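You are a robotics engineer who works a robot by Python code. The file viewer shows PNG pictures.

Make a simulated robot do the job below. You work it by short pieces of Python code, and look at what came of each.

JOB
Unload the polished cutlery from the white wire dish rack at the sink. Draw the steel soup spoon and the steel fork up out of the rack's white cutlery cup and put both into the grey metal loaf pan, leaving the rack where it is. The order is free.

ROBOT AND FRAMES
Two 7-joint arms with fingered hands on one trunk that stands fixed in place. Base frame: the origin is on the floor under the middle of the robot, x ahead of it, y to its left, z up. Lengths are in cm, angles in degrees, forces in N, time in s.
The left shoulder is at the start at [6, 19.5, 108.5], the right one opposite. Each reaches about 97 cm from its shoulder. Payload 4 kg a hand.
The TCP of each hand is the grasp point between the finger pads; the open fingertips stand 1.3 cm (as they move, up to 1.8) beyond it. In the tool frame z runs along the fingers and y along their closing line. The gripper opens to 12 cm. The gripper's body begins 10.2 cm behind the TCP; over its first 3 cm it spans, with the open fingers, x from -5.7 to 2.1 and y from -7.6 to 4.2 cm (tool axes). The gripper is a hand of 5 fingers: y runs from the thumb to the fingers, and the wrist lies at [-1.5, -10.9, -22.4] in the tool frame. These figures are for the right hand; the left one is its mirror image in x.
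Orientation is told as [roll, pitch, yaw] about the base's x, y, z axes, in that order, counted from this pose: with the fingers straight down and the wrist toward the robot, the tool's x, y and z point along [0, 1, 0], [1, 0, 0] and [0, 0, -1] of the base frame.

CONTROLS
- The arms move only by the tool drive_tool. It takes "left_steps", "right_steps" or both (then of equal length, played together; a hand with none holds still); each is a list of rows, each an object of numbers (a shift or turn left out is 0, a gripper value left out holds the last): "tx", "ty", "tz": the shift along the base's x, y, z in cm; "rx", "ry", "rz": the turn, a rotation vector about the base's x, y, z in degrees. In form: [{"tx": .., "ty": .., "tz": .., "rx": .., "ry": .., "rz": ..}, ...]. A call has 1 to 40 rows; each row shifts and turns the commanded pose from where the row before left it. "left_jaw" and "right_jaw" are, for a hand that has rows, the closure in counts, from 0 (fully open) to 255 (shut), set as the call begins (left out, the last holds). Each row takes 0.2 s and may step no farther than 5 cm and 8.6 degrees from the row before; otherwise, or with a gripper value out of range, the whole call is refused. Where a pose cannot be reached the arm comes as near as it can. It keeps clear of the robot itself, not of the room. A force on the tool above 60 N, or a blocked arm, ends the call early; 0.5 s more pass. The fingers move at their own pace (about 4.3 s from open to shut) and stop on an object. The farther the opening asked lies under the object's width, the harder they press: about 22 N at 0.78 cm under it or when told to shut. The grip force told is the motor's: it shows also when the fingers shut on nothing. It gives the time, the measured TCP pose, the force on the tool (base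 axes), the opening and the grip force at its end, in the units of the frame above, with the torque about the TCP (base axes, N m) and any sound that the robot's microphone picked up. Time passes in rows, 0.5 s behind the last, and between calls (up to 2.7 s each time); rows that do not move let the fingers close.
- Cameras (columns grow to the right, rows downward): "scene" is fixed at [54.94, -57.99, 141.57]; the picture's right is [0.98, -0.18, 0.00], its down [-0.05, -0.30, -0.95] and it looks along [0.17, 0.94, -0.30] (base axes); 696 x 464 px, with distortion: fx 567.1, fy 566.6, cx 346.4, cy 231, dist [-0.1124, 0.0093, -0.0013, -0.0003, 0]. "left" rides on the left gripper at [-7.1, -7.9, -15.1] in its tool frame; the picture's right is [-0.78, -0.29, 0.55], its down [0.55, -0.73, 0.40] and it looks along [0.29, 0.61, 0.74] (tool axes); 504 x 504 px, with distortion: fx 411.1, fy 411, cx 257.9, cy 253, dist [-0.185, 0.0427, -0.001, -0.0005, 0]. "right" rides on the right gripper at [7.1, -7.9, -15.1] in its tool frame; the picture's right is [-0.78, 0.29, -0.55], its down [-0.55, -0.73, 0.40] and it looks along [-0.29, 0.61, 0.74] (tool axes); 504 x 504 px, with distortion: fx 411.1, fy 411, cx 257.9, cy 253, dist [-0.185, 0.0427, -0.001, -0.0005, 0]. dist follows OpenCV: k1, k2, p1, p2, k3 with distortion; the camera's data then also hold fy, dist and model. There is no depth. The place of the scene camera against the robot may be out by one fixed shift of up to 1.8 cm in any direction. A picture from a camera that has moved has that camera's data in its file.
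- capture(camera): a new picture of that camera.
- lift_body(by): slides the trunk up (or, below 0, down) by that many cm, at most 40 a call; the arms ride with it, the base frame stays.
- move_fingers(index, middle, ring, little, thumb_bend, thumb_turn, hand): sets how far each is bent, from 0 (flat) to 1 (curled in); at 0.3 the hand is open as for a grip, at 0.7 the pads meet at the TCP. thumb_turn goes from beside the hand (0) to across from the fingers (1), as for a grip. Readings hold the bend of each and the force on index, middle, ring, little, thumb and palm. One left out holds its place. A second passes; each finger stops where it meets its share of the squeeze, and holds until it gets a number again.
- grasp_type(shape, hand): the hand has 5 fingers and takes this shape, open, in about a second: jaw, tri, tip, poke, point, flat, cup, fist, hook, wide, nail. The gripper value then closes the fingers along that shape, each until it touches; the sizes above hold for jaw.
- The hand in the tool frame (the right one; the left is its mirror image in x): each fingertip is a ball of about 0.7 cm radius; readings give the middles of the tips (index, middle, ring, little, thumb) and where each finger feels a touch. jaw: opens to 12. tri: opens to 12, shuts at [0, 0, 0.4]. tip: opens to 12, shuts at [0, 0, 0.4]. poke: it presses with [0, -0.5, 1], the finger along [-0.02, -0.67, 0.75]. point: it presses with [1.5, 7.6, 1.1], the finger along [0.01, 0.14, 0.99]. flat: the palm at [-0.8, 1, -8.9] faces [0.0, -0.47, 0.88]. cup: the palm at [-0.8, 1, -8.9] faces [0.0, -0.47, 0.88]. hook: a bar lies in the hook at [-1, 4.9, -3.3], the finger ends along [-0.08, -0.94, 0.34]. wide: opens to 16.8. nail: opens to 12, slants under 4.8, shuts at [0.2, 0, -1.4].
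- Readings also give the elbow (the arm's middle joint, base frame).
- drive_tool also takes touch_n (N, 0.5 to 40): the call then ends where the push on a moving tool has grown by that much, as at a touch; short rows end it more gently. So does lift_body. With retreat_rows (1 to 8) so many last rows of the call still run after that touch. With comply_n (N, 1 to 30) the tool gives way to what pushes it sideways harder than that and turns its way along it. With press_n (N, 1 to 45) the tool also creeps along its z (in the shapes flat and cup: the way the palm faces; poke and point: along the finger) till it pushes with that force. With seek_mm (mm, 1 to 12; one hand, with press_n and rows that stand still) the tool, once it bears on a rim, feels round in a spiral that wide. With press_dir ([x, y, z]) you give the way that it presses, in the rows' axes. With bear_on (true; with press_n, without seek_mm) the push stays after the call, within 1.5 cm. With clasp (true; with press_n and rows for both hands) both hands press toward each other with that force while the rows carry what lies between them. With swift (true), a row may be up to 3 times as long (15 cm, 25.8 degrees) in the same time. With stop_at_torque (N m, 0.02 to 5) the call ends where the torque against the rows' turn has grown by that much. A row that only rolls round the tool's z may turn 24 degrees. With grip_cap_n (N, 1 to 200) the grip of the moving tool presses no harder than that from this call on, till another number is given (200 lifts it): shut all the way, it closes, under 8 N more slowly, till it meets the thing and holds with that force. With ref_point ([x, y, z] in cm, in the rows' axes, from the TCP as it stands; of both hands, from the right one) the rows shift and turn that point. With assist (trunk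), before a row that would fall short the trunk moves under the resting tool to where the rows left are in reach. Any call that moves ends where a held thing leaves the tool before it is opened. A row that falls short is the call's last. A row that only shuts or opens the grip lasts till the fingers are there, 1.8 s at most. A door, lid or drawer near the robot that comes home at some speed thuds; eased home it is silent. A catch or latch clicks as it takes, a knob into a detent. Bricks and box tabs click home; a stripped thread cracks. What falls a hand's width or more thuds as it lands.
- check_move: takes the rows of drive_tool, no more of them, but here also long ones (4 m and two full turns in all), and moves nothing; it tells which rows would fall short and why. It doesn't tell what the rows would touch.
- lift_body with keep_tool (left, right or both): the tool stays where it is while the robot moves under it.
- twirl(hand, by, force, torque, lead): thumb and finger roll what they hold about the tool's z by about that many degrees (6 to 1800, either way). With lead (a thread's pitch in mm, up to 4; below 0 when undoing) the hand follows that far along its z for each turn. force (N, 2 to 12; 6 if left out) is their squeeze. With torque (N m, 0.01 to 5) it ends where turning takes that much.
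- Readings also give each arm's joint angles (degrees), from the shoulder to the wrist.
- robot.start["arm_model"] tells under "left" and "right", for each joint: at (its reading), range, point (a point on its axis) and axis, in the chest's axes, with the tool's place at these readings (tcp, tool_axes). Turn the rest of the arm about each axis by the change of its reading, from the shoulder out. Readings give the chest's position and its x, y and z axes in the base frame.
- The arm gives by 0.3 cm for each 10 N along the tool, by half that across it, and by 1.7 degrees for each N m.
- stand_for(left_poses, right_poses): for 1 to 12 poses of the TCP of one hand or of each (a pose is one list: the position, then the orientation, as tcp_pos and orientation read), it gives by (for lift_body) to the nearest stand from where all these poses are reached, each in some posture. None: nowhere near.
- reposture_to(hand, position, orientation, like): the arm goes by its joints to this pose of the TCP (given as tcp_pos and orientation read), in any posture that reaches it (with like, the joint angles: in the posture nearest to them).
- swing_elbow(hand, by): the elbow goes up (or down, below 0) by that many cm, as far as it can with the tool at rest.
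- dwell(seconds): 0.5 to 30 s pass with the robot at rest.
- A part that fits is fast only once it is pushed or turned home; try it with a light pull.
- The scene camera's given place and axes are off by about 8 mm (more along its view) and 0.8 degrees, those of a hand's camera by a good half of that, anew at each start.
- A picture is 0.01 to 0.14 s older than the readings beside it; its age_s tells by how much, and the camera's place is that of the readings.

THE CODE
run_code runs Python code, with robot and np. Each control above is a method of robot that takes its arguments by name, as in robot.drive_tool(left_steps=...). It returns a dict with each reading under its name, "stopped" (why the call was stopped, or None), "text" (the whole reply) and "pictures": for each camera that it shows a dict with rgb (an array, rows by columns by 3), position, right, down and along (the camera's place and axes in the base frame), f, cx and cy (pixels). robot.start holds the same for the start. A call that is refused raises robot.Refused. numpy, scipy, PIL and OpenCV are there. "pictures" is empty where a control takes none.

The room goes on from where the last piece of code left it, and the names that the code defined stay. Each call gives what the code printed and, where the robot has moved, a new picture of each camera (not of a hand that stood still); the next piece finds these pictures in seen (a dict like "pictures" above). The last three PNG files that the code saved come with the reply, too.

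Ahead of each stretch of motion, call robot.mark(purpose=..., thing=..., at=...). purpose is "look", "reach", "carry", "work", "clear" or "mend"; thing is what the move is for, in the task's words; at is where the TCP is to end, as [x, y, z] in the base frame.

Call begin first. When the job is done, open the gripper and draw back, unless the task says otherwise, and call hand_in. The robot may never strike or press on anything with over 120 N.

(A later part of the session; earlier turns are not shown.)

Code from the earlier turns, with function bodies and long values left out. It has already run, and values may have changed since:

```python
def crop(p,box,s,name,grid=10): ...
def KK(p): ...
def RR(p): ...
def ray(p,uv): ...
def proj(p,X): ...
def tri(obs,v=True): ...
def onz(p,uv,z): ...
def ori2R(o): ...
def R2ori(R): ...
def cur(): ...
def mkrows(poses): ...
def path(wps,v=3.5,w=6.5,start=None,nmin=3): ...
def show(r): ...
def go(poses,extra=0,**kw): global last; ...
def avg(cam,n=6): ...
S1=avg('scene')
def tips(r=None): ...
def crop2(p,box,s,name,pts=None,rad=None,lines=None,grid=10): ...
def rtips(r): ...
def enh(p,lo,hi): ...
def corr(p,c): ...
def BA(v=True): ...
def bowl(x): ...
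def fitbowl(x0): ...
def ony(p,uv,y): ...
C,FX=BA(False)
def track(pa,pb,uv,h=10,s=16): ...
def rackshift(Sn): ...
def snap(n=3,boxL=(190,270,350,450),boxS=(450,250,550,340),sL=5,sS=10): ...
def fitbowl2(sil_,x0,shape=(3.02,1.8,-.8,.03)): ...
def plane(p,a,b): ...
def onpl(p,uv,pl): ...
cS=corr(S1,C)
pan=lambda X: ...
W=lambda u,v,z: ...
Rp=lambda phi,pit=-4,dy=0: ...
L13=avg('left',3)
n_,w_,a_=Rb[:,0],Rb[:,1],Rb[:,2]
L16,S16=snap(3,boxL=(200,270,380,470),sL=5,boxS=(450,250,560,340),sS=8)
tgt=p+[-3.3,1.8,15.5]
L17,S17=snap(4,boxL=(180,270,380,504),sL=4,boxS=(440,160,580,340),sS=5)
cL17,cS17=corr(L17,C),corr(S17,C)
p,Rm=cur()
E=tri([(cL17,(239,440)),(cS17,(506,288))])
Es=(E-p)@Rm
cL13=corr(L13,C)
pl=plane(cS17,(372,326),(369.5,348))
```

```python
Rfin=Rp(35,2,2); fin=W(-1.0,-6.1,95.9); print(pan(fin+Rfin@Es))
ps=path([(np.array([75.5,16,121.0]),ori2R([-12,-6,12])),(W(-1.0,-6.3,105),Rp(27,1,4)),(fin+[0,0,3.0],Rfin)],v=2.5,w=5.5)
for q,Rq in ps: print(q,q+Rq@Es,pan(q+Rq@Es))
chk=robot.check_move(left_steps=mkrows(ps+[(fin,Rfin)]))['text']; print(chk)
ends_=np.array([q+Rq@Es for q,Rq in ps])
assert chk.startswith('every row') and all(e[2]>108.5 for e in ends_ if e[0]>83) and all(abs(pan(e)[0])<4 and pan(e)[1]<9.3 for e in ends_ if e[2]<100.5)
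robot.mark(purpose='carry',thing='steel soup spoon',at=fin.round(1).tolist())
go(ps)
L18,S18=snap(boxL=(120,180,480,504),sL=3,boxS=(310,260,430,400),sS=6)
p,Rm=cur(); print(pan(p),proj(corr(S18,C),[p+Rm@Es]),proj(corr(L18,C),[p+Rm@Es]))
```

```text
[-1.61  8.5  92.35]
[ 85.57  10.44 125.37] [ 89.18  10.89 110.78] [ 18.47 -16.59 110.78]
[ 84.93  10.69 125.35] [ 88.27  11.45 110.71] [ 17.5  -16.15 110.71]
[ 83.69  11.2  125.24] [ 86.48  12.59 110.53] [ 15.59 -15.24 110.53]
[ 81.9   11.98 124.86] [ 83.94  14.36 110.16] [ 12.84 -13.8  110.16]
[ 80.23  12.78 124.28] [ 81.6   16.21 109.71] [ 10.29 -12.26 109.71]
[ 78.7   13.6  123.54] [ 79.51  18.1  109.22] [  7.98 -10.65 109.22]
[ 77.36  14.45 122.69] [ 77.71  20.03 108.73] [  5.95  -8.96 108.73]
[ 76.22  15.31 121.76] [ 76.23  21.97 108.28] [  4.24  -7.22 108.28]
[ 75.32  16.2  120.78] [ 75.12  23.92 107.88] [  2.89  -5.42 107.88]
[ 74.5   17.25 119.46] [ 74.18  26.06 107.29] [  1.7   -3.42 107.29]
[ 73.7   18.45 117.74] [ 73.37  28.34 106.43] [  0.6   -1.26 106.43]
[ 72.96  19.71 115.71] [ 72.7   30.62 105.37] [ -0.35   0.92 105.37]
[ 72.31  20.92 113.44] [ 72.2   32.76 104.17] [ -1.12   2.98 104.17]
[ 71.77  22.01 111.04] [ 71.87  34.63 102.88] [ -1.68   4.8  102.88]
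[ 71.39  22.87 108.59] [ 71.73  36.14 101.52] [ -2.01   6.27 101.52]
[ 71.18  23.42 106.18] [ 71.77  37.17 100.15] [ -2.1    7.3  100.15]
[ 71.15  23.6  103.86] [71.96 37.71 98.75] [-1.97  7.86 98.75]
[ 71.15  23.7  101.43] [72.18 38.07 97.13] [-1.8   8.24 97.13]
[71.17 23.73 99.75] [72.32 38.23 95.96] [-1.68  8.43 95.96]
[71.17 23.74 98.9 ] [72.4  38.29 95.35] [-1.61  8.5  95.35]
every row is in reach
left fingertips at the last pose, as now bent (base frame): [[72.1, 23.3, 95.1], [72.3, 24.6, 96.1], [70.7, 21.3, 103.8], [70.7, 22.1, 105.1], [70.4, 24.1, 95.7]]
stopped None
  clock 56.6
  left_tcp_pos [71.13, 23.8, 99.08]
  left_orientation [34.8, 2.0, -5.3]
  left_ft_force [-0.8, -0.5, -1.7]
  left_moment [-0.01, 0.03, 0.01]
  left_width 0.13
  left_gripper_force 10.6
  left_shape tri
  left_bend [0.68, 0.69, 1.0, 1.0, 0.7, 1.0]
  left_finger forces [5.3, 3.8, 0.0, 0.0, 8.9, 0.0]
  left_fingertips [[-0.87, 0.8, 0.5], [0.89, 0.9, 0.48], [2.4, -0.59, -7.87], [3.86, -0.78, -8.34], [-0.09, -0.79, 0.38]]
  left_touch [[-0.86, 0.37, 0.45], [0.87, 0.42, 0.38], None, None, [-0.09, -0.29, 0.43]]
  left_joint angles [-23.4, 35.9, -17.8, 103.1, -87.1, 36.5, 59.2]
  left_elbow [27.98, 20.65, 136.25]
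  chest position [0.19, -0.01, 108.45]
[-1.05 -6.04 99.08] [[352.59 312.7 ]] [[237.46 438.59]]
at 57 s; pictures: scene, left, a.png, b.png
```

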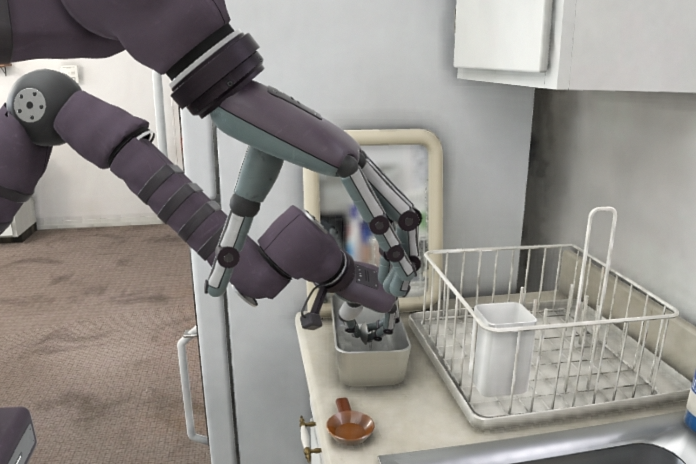

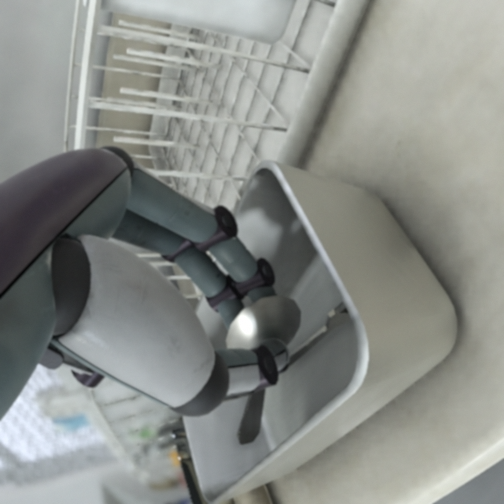

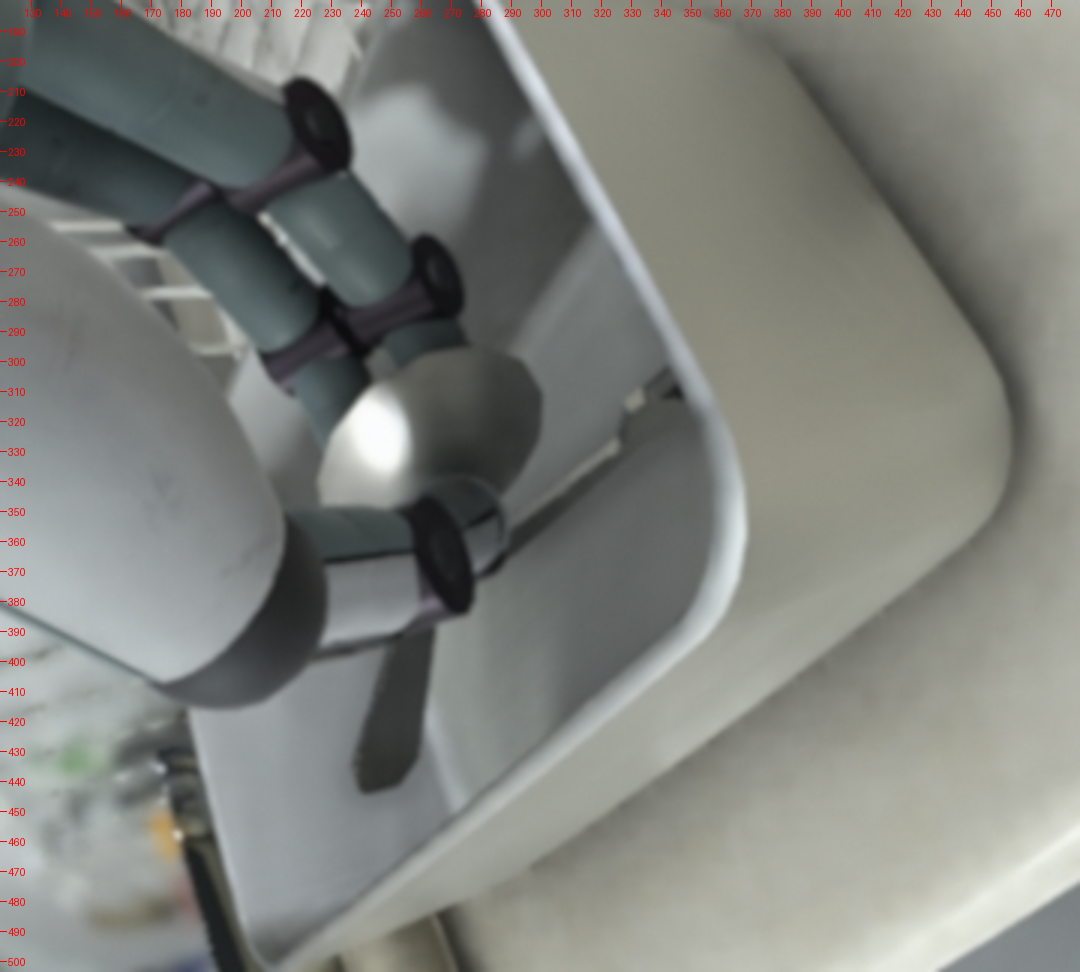

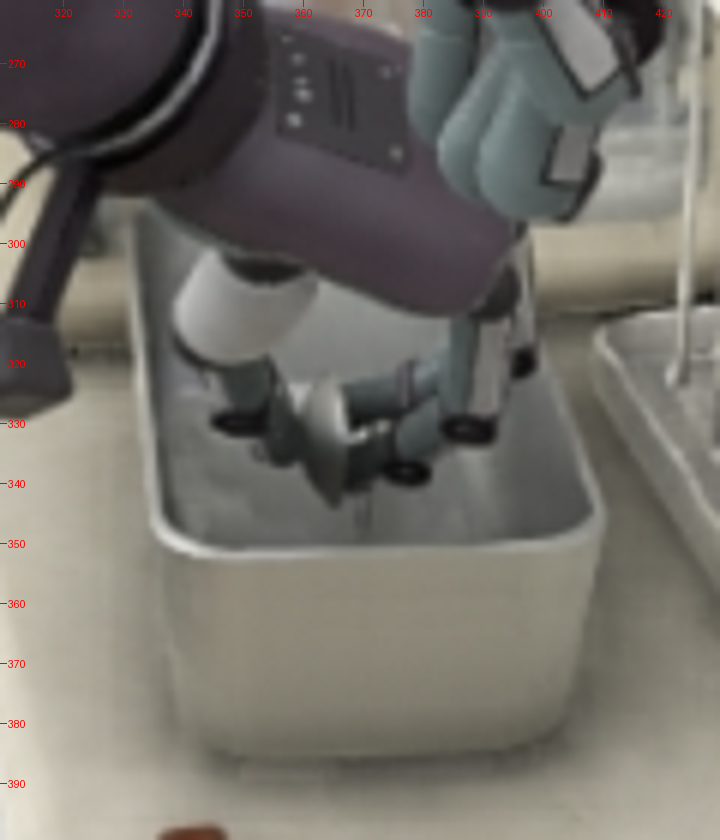

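```python
robot.mark(purpose='carry',thing='steel soup spoon',at=fin.round(1).tolist())
go(path([(fin+[0,0,-0.1],Rfin)],v=0.8),touch_n=3)
L19,S19=snap(2,boxL=(120,180,480,504),sL=3,boxS=(310,260,430,400),sS=6); print(pan(cur()[0]))
```

```text
stopped None
  clock 58.4
  left_tcp_pos [71.28, 23.75, 95.97]
  left_orientation [34.9, 2.0, -5.3]
  left_ft_force [-0.7, -0.3, 3.4]
  left_moment [-0.02, -0.02, -0.03]
  left_width 0.24
  left_gripper_force 10.4
  left_shape tri
  left_bend [0.69, 0.69, 1.0, 1.0, 0.7, 1.0]
  left_finger forces [8.4, 4.2, 0.1, 0.0, 9.7, 0.0]
  left_fingertips [[-0.89, 0.75, 0.53], [0.99, 0.94, 0.4], [2.4, -0.59, -7.87], [3.86, -0.78, -8.34], [0.0, -0.96, 0.39]]
  left_touch [[-1.08, 0.5, 0.74], [1.05, 0.42, 0.36], None, None, [-0.09, -0.23, 0.39]]
  left_joint angles [-22.6, 38.7, -19.1, 103.9, -92.2, 34.6, 65.5]
  left_elbow [29.58, 20.3, 135.17]
  chest position [0.17, -0.01, 108.46]
[-0.9  -6.07 95.97]
at 58 s; pictures: scene, left, a.png, b.png
```

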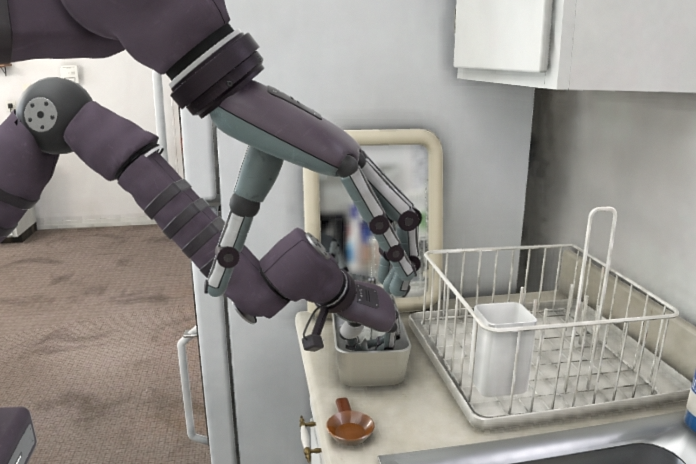

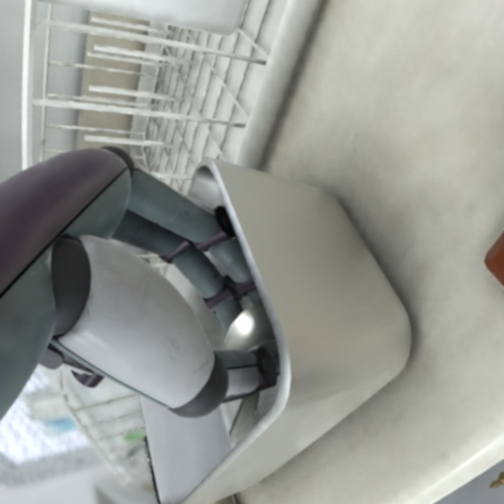

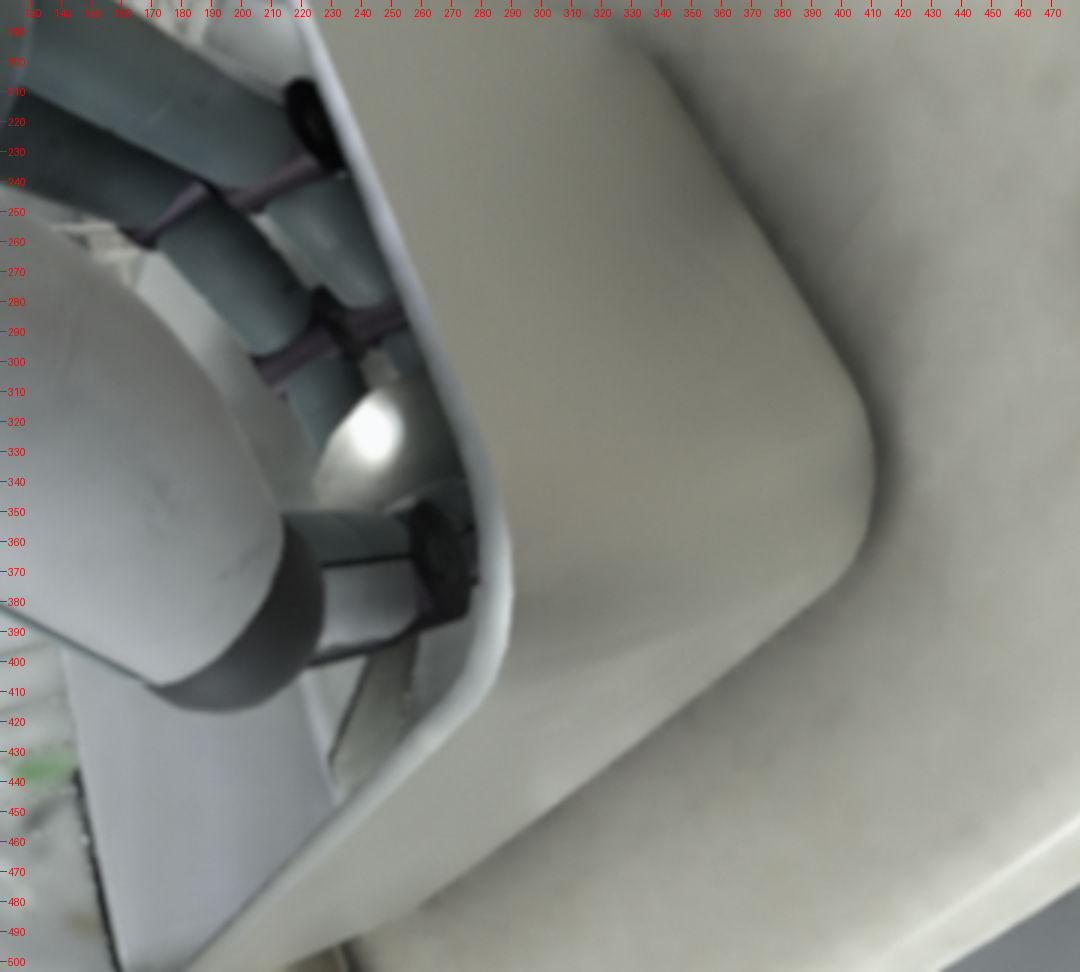

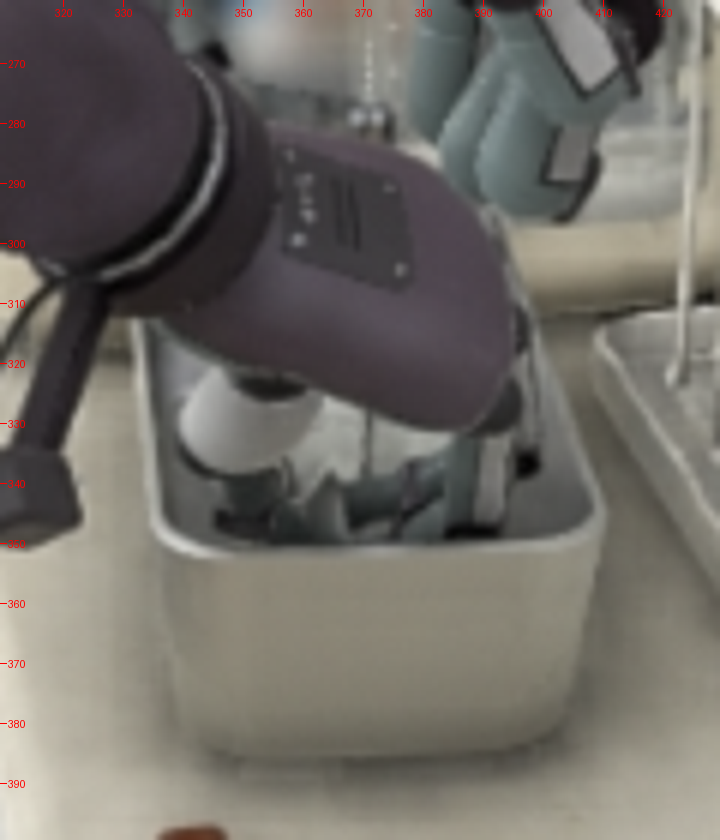

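```python
robot.mark(purpose='clear',thing='steel soup spoon',at=(cur()[0]+[0,0,.3]).round(1).tolist())
last=robot.drive_tool(left_steps=[dict(tz=0.1)]*3+[dict(tz=0.0)]*2,left_jaw=218); show(last); print([l for l in last['text'].split('\n') if not l.startswith(('left','right'))])
L20,S20=snap(2,boxL=(120,180,480,504),sL=3,boxS=(310,260,430,400),sS=6)
```

```text
stopped None
  clock 59.8
  left_tcp_pos [71.31, 23.8, 96.17]
  left_orientation [34.7, 2.1, -5.2]
  left_ft_force [0.6, 0.2, -0.7]
  left_mean force [0.25, 0.06, 0.24]
  left_moment [0.0, 0.0, 0.01]
  left_width 1.87
  left_gripper_force 0.1
  left_shape tri
  left_bend [0.64, 0.64, 0.95, 0.96, 0.64, 1.0]
  left_finger forces [0.0, 0.0, 0.1, 0.0, 0.1, 0.0]
  left_fingertips [[-0.94, 1.6, 0.54], [0.81, 1.62, 0.35], [2.42, -0.99, -6.56], [3.71, -1.16, -7.45], [-0.04, -1.72, 0.46]]
  left_joint angles [-22.7, 38.5, -19.0, 103.8, -91.7, 34.7, 64.9]
  left_elbow [28.99, 20.16, 135.33]
  chest position [0.19, -0.01, 108.45]
['clock: 59.8', 'trunk travel left (down, up): [-50.7, 8.3]', 'chest position: [0.19, -0.01, 108.45]', 'chest axes: [[1.0, 0.0, -0.002], [0.0, 1.0, 0.0002], [0.002, -0.0002, 1.0]]']
at 60 s; pictures: scene, left, a.png, b.png
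```

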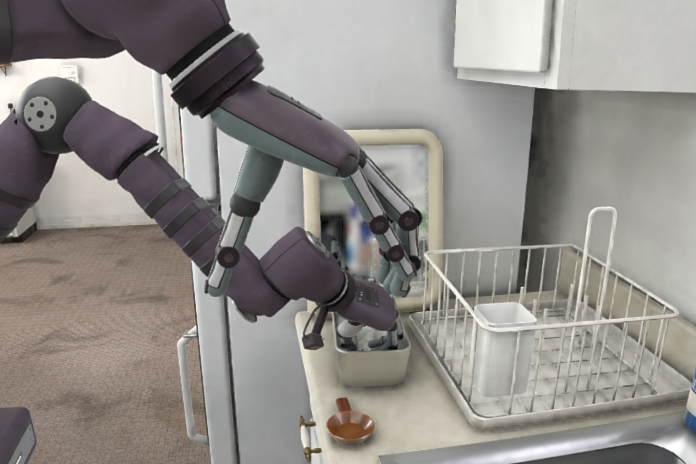

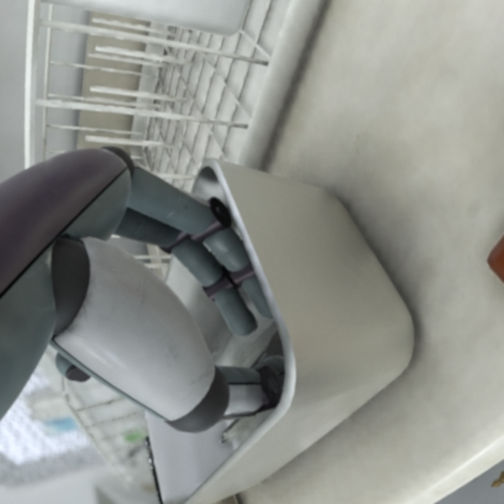

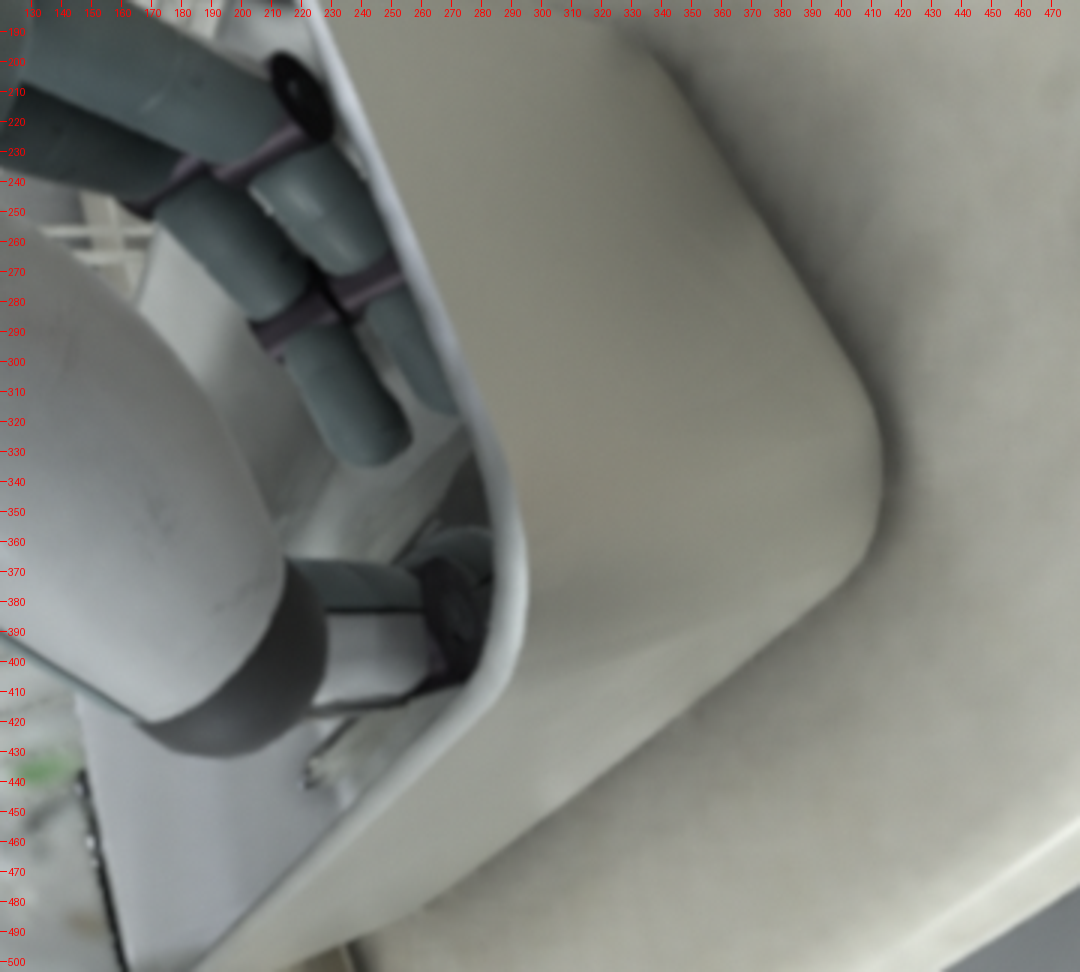

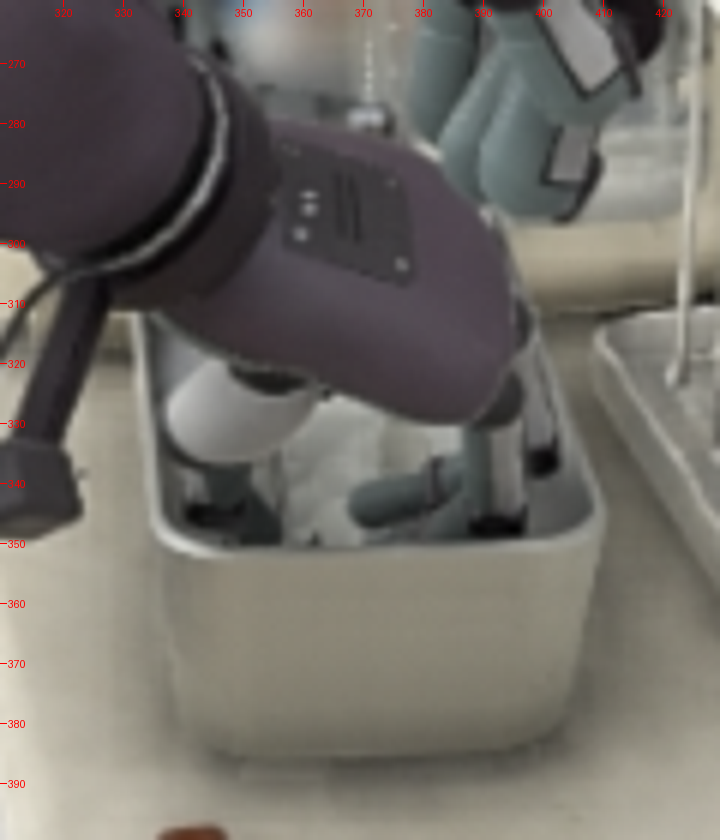

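```python
p,Rm=cur()
endp=np.array([61,31,119.])
robot.mark(purpose='clear',thing='steel soup spoon',at=endp.tolist())
go(path([(p+[0,0.5,7],Rp(28,1,2))],v=2.5))
assert last['stopped'] is None
go(path([(endp,ori2R([0,0,0]))],v=1.4,w=4),left_jaw=0)
L21=avg('left',5); S21=avg('scene',5); L21['k']='l'; S21['k']='s'; rackshift(S21)
crop2(L21,(170,240,450,490),4,'a.png',grid=20); crop2(S21,(310,270,430,400),6,'b.png')
print([track(S1,S21,uv,6,6) for uv in[(336,349),(404,347),(351,426),(312,308)]])
```

```text
stopped None
  clock 61.3
  left_tcp_pos [71.47, 24.07, 103.16]
  left_orientation [28.1, 0.8, -5.3]
  left_ft_force [0.0, 0.3, -0.6]
  left_moment [-0.02, -0.01, 0.03]
  left_width 1.87
  left_gripper_force 0.1
  left_shape tri
  left_bend [0.64, 0.64, 0.95, 0.96, 0.64, 1.0]
  left_finger forces [0.1, 0.0, 0.0, 0.0, 0.0, 0.1]
  left_fingertips [[-0.94, 1.6, 0.54], [0.81, 1.62, 0.35], [2.42, -0.99, -6.56], [3.72, -1.13, -7.34], [-0.04, -1.72, 0.46]]
  left_joint angles [-20.9, 31.1, -14.0, 100.3, -76.4, 35.2, 49.4]
  left_elbow [26.13, 22.67, 137.26]
  chest position [0.18, 0.0, 108.45]
stopped None
  clock 65.1
  left_tcp_pos [60.77, 31.11, 118.82]
  left_orientation [0.5, 0.4, 0.1]
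  left_ft_force [-0.5, 0.2, -0.1]
  left_moment [0.02, -0.03, -0.02]
  left_width 11.98
  left_gripper_force 0.0
  left_shape tri
  left_bend [0.3, 0.3, 0.95, 0.96, 0.34, 0.97]
  left_finger forces [0.0, 0.0, 0.1, 0.0, 0.0, 0.0]
  left_fingertips [[-0.79, 6.7, 0.51], [0.79, 6.69, 0.48], [2.42, -0.99, -6.56], [3.72, -1.13, -7.34], [0.08, -6.69, 0.06]]
  left_joint angles [-8.3, 6.1, -2.0, 93.4, -27.9, 47.1, 12.6]
  left_elbow [13.19, 30.34, 140.99]
  chest position [0.28, 0.14, 108.55]
(497, 329) [-10.75   0.  ] 0.87 [ 86.52   7.06 106.5 ] [-1.46  0.28  0.  ]
(428, 254) [-1.25  1.  ] 0.73 [ 86.91  39.01 106.2 ] [-0.41 -0.5   0.  ]
(572, 243) [0.25 1.25] 0.92 [118.02  40.14 106.3 ] [-0.39 -0.74  0.  ]
(679, 310) [-4.25  2.75] 0.74 [116.79   7.38 106.4 ] [-1.37 -0.7   0.  ]
(610, 207) [-8.    1.25] 0.96 [104.45  11.13 122.  ] [-1.63 -0.46  0.  ]
(478, 419) [-1.25  0.  ] 0.82 [84.14  5.13 93.5 ] [-0.17  0.04  0.  ]
(411, 317) [-0.25  0.  ] 0.96 [84.  38.6 93.5] [-0.05  0.01  0.  ]
[(array([2.25, 0.25]), 0.98), (array([2.25, 0.25]), 0.96), (array([0., 0.]), 1.0), (array([0., 0.]), 0.99)]
at 65 s; pictures: scene, left, a.png, b.png
```

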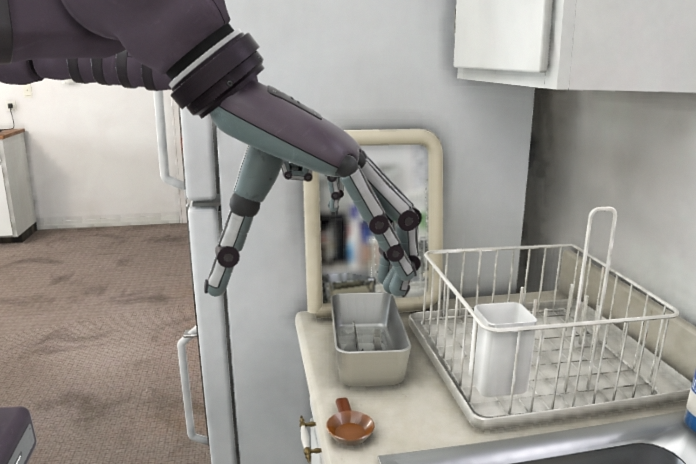

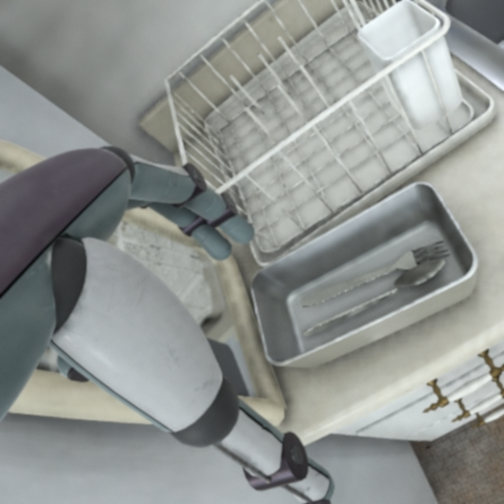

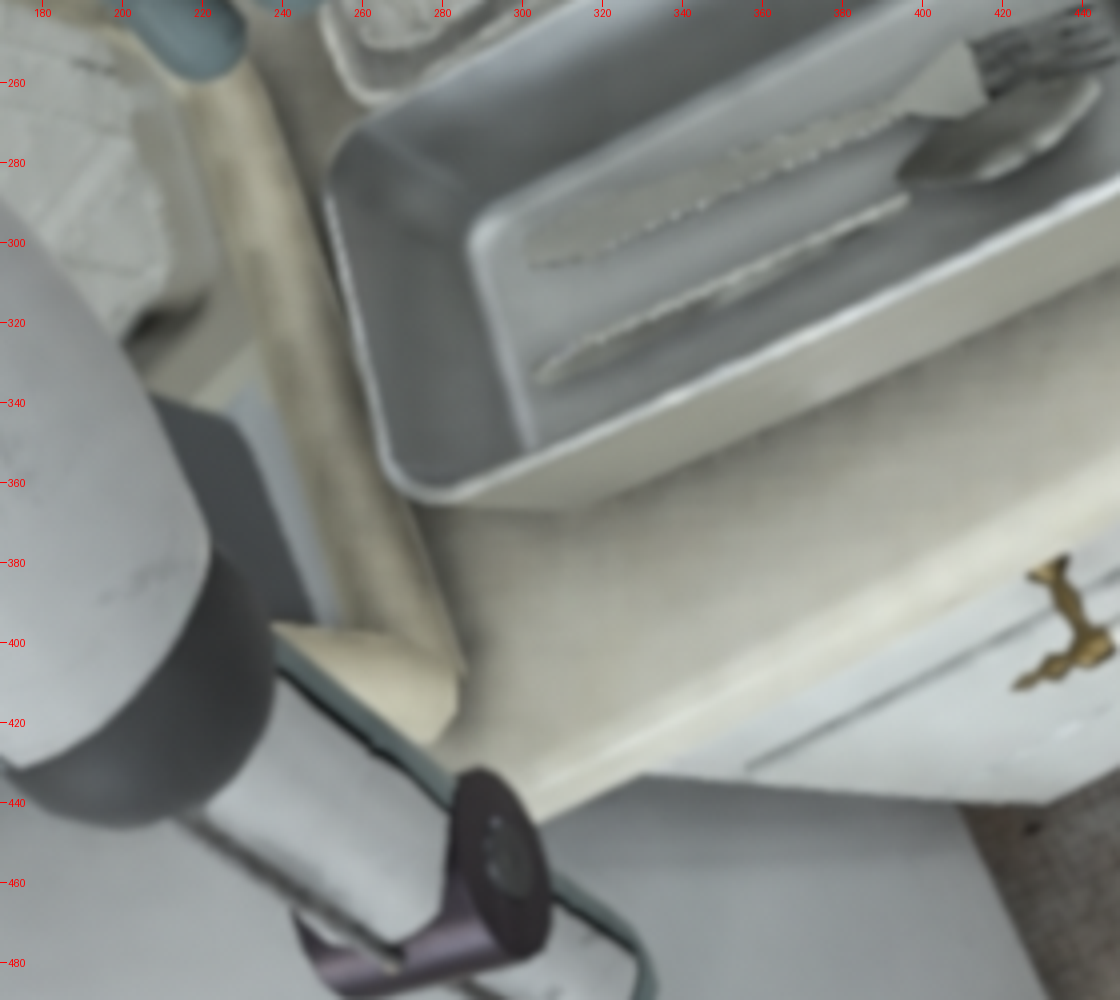

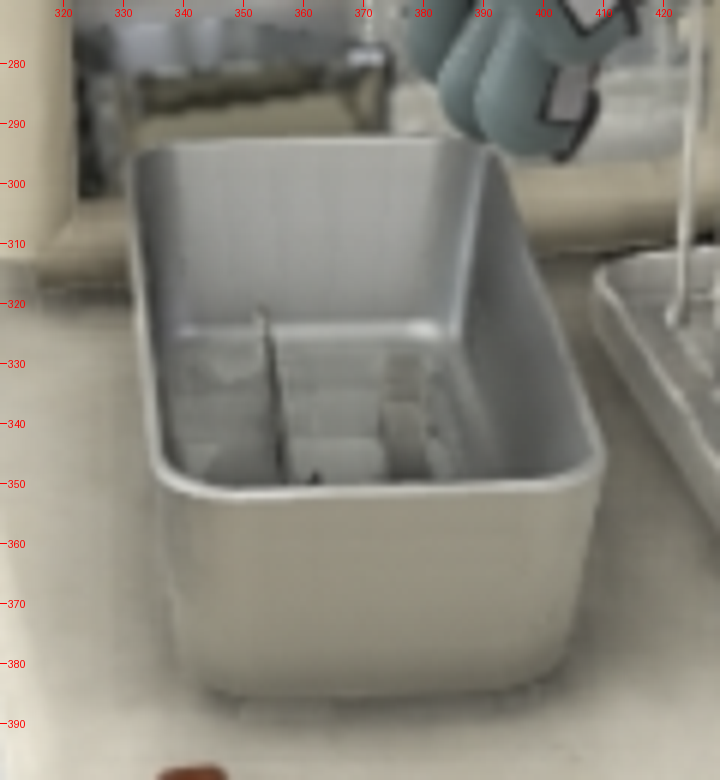

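Request:
hand_in()

```text
Handed in.
```

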